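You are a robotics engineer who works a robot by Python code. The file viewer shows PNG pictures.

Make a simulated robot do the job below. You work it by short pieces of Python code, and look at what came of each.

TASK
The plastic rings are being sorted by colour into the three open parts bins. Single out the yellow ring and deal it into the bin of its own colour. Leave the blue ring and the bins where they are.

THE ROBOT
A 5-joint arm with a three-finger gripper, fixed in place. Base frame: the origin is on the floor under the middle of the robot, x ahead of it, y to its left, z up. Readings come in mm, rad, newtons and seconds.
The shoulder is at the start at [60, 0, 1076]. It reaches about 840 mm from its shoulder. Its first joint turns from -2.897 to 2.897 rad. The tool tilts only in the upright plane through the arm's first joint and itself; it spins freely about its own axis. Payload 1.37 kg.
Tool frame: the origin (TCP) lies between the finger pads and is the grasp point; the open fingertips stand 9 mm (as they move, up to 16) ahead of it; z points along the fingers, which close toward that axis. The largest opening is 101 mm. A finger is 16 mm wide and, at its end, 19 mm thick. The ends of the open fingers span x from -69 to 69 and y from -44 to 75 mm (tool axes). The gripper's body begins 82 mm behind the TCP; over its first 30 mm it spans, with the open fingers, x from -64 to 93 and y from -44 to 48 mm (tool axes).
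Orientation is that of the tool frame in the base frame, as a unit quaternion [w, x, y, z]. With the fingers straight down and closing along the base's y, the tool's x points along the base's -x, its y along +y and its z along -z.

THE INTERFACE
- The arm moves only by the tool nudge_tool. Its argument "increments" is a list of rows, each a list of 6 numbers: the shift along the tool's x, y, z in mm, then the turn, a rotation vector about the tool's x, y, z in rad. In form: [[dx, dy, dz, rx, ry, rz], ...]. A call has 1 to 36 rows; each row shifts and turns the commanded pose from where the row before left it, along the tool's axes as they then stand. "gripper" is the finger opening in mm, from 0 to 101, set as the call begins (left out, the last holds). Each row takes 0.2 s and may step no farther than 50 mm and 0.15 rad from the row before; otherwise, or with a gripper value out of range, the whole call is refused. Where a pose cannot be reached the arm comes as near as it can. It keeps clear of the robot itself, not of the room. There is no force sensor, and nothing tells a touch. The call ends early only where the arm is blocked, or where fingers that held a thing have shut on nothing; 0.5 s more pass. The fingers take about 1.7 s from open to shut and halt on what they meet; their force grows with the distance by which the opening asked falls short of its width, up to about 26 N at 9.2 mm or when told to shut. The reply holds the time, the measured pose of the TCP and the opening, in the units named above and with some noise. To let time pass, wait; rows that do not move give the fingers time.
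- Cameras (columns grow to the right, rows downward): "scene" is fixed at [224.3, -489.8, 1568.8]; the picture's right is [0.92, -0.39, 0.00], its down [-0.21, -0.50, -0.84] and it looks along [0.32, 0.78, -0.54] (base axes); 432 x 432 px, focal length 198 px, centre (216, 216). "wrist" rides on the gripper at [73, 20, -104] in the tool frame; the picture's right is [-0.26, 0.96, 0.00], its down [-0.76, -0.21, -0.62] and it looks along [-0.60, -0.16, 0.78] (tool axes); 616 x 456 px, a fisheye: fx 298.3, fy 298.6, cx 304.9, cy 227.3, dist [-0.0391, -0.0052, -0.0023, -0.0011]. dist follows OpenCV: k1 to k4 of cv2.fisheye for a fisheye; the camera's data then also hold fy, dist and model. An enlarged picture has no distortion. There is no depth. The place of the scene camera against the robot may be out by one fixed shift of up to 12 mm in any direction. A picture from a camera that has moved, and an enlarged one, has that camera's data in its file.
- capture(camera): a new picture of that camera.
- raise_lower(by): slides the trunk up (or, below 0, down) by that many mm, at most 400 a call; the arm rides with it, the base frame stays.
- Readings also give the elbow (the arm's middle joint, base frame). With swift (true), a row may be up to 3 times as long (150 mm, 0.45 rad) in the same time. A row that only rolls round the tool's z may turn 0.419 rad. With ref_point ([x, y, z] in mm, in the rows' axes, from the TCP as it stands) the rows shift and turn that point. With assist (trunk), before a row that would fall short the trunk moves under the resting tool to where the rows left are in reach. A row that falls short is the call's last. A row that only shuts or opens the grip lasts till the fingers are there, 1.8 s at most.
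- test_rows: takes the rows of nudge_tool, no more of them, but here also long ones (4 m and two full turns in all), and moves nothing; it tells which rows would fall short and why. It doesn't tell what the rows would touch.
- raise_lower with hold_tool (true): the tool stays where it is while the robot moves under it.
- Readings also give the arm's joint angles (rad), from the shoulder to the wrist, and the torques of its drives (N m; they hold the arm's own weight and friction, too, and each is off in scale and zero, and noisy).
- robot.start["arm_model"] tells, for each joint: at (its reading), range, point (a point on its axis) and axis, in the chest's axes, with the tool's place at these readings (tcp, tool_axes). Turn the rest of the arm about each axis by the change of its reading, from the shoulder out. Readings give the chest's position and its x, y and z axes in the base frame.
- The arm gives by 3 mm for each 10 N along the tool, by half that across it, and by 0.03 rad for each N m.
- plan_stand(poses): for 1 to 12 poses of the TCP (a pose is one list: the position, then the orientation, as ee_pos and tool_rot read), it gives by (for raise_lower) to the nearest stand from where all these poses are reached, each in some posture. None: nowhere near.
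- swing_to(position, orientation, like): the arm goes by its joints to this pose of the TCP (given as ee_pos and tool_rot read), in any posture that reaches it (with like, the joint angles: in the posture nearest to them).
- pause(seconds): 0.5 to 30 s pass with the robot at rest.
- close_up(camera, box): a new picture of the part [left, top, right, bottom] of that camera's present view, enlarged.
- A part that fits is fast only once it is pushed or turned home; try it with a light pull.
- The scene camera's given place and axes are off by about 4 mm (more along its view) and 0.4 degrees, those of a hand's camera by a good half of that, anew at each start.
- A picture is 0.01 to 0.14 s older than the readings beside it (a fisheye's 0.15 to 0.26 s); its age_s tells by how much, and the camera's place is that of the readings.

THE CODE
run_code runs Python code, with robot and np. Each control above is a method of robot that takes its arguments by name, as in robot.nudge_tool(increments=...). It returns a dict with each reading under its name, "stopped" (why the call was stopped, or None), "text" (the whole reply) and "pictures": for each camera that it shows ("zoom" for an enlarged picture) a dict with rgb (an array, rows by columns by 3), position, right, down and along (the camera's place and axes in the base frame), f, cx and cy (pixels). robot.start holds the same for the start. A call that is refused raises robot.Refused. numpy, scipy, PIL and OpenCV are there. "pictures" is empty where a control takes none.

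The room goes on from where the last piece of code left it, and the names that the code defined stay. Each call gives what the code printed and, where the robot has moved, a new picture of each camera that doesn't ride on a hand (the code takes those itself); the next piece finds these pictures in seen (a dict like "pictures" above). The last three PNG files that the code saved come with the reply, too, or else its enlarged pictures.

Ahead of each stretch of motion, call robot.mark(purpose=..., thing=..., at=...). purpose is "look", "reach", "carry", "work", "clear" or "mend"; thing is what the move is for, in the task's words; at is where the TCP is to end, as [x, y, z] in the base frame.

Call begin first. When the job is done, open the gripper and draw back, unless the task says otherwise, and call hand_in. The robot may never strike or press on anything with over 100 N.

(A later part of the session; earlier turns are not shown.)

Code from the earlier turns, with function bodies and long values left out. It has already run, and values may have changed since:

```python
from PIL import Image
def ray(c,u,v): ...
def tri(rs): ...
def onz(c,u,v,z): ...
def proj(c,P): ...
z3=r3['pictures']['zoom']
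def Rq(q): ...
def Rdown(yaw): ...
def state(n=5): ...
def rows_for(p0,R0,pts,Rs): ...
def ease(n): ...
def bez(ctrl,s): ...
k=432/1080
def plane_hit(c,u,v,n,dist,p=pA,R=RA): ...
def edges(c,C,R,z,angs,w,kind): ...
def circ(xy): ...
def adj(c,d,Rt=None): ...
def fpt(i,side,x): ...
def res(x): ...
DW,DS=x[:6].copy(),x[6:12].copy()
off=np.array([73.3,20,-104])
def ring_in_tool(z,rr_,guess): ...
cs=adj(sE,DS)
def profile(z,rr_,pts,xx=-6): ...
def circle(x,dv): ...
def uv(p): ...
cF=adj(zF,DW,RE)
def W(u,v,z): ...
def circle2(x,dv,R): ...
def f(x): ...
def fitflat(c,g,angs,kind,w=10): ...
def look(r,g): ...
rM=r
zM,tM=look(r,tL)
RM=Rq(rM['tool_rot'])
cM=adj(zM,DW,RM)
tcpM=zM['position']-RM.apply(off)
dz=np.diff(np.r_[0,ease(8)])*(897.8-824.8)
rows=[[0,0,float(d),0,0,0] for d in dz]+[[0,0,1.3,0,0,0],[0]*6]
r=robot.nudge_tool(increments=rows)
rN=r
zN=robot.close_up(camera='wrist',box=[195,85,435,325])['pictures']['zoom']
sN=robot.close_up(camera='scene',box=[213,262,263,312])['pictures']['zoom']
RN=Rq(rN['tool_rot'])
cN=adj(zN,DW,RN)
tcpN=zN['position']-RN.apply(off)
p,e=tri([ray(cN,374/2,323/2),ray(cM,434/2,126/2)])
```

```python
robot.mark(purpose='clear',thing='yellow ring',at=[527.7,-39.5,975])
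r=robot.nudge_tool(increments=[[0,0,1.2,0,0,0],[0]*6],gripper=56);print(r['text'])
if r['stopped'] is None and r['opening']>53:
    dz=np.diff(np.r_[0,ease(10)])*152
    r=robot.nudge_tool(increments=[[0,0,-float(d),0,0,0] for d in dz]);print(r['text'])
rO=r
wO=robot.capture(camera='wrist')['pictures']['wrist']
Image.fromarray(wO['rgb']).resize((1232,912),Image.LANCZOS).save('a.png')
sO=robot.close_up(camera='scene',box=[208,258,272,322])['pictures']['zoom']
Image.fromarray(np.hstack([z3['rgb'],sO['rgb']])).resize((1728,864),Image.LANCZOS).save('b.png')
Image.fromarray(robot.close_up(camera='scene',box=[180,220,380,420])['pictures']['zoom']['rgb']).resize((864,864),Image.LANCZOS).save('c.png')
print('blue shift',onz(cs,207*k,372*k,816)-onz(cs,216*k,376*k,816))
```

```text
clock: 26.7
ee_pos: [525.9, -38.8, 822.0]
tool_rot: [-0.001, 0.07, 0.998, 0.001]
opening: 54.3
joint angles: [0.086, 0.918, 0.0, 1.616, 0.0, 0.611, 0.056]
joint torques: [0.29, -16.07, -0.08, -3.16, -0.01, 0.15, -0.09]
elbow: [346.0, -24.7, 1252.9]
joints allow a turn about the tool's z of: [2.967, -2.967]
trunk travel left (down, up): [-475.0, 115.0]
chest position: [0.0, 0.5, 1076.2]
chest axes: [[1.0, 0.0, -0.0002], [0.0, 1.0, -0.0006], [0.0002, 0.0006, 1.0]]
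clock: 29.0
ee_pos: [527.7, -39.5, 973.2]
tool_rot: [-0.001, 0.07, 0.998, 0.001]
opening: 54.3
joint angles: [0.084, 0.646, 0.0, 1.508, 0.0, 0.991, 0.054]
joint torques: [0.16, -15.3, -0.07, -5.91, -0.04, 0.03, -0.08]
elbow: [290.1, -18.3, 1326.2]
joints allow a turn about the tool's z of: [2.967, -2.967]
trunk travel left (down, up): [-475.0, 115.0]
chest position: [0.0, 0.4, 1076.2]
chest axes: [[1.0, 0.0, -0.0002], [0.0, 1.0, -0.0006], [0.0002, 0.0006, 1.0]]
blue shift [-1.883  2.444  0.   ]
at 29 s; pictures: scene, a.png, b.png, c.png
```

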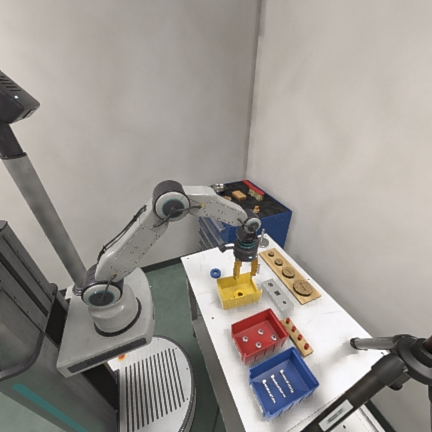

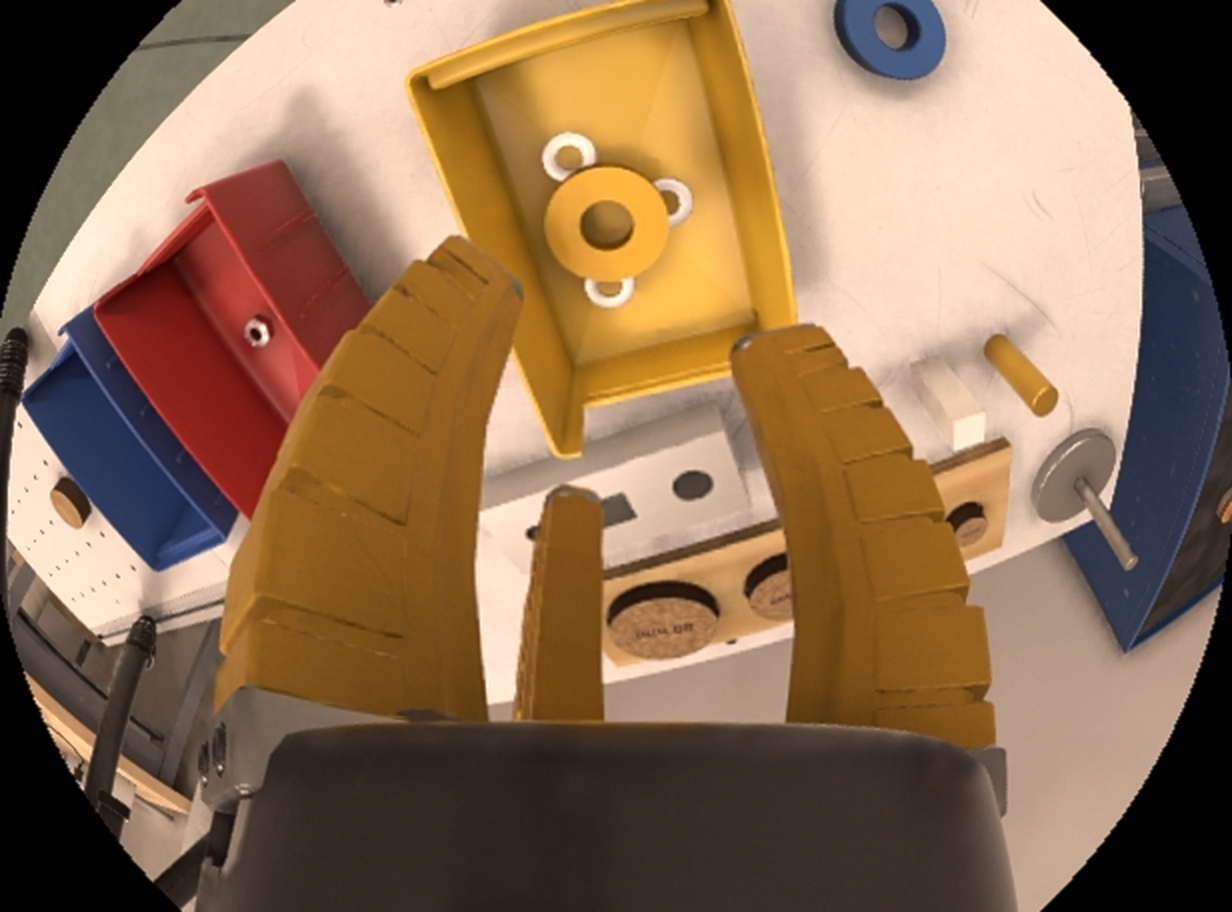

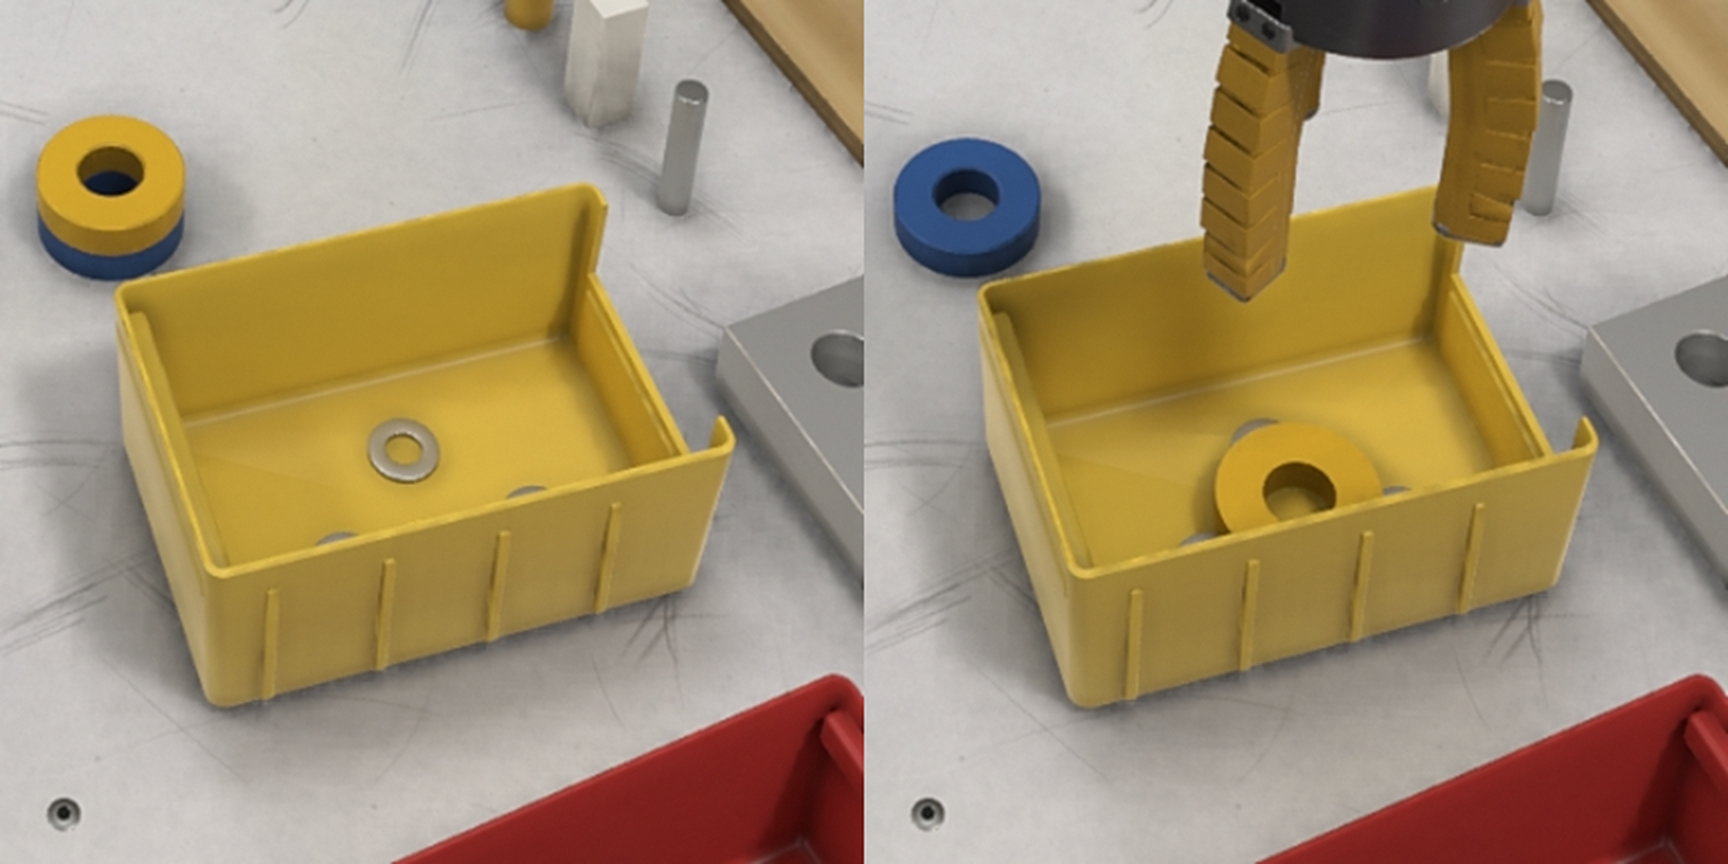

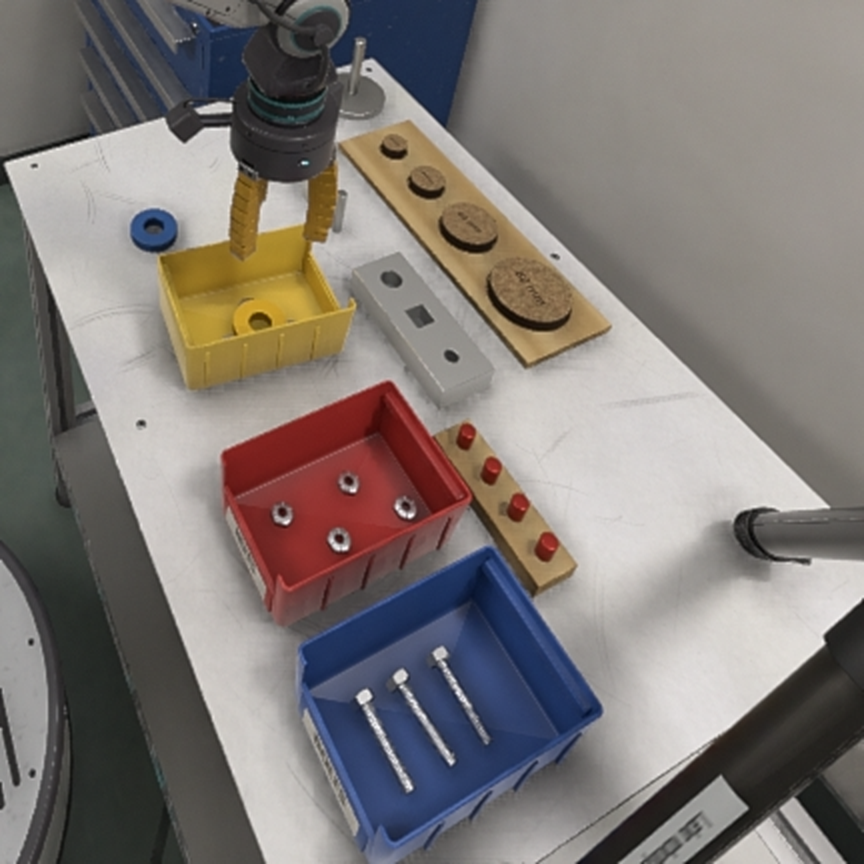

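```python
robot.mark(purpose='clear',thing='yellow bin',at=[498,-35,1018])
d=np.diff(np.r_[0,ease(5)])
r=robot.nudge_tool(increments=[[float(30*a),0,float(-45*a),0,0,0] for a in d],gripper=101);print(r['text'])
Image.fromarray(robot.close_up(camera='scene',box=[195,230,290,325])['pictures']['zoom']['rgb']).resize((864,864),Image.LANCZOS).save('a.png')
```

```text
clock: 30.3
ee_pos: [497.2, -32.5, 1018.7]
tool_rot: [-0.001, 0.07, 0.998, 0.001]
opening: 98.7
joint angles: [0.079, 0.504, 0.0, 1.59, 0.0, 1.051, 0.059]
joint torques: [-0.03, -13.42, -0.03, -6.12, -0.03, 0.04, -0.04]
elbow: [250.0, -16.0, 1355.7]
joints allow a turn about the tool's z of: [2.793, -2.967]
trunk travel left (down, up): [-475.0, 115.0]
chest position: [-0.2, 0.5, 1076.2]
chest axes: [[1.0, 0.0, 0.0], [0.0, 1.0, -0.0006], [0.0, 0.0006, 1.0]]
at 30 s; pictures: scene, a.png
```

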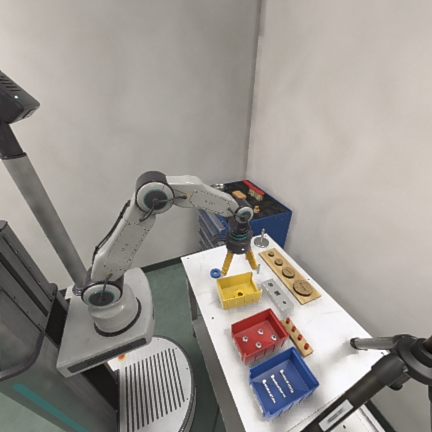

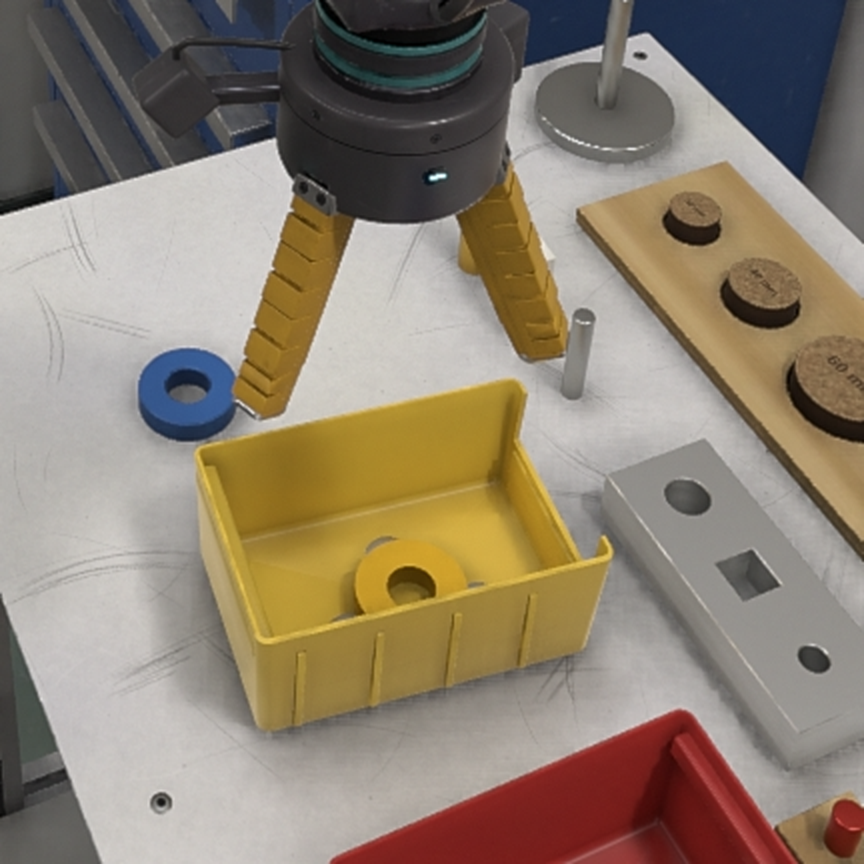

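Request:
hand_in()

```text
Handed in.
```

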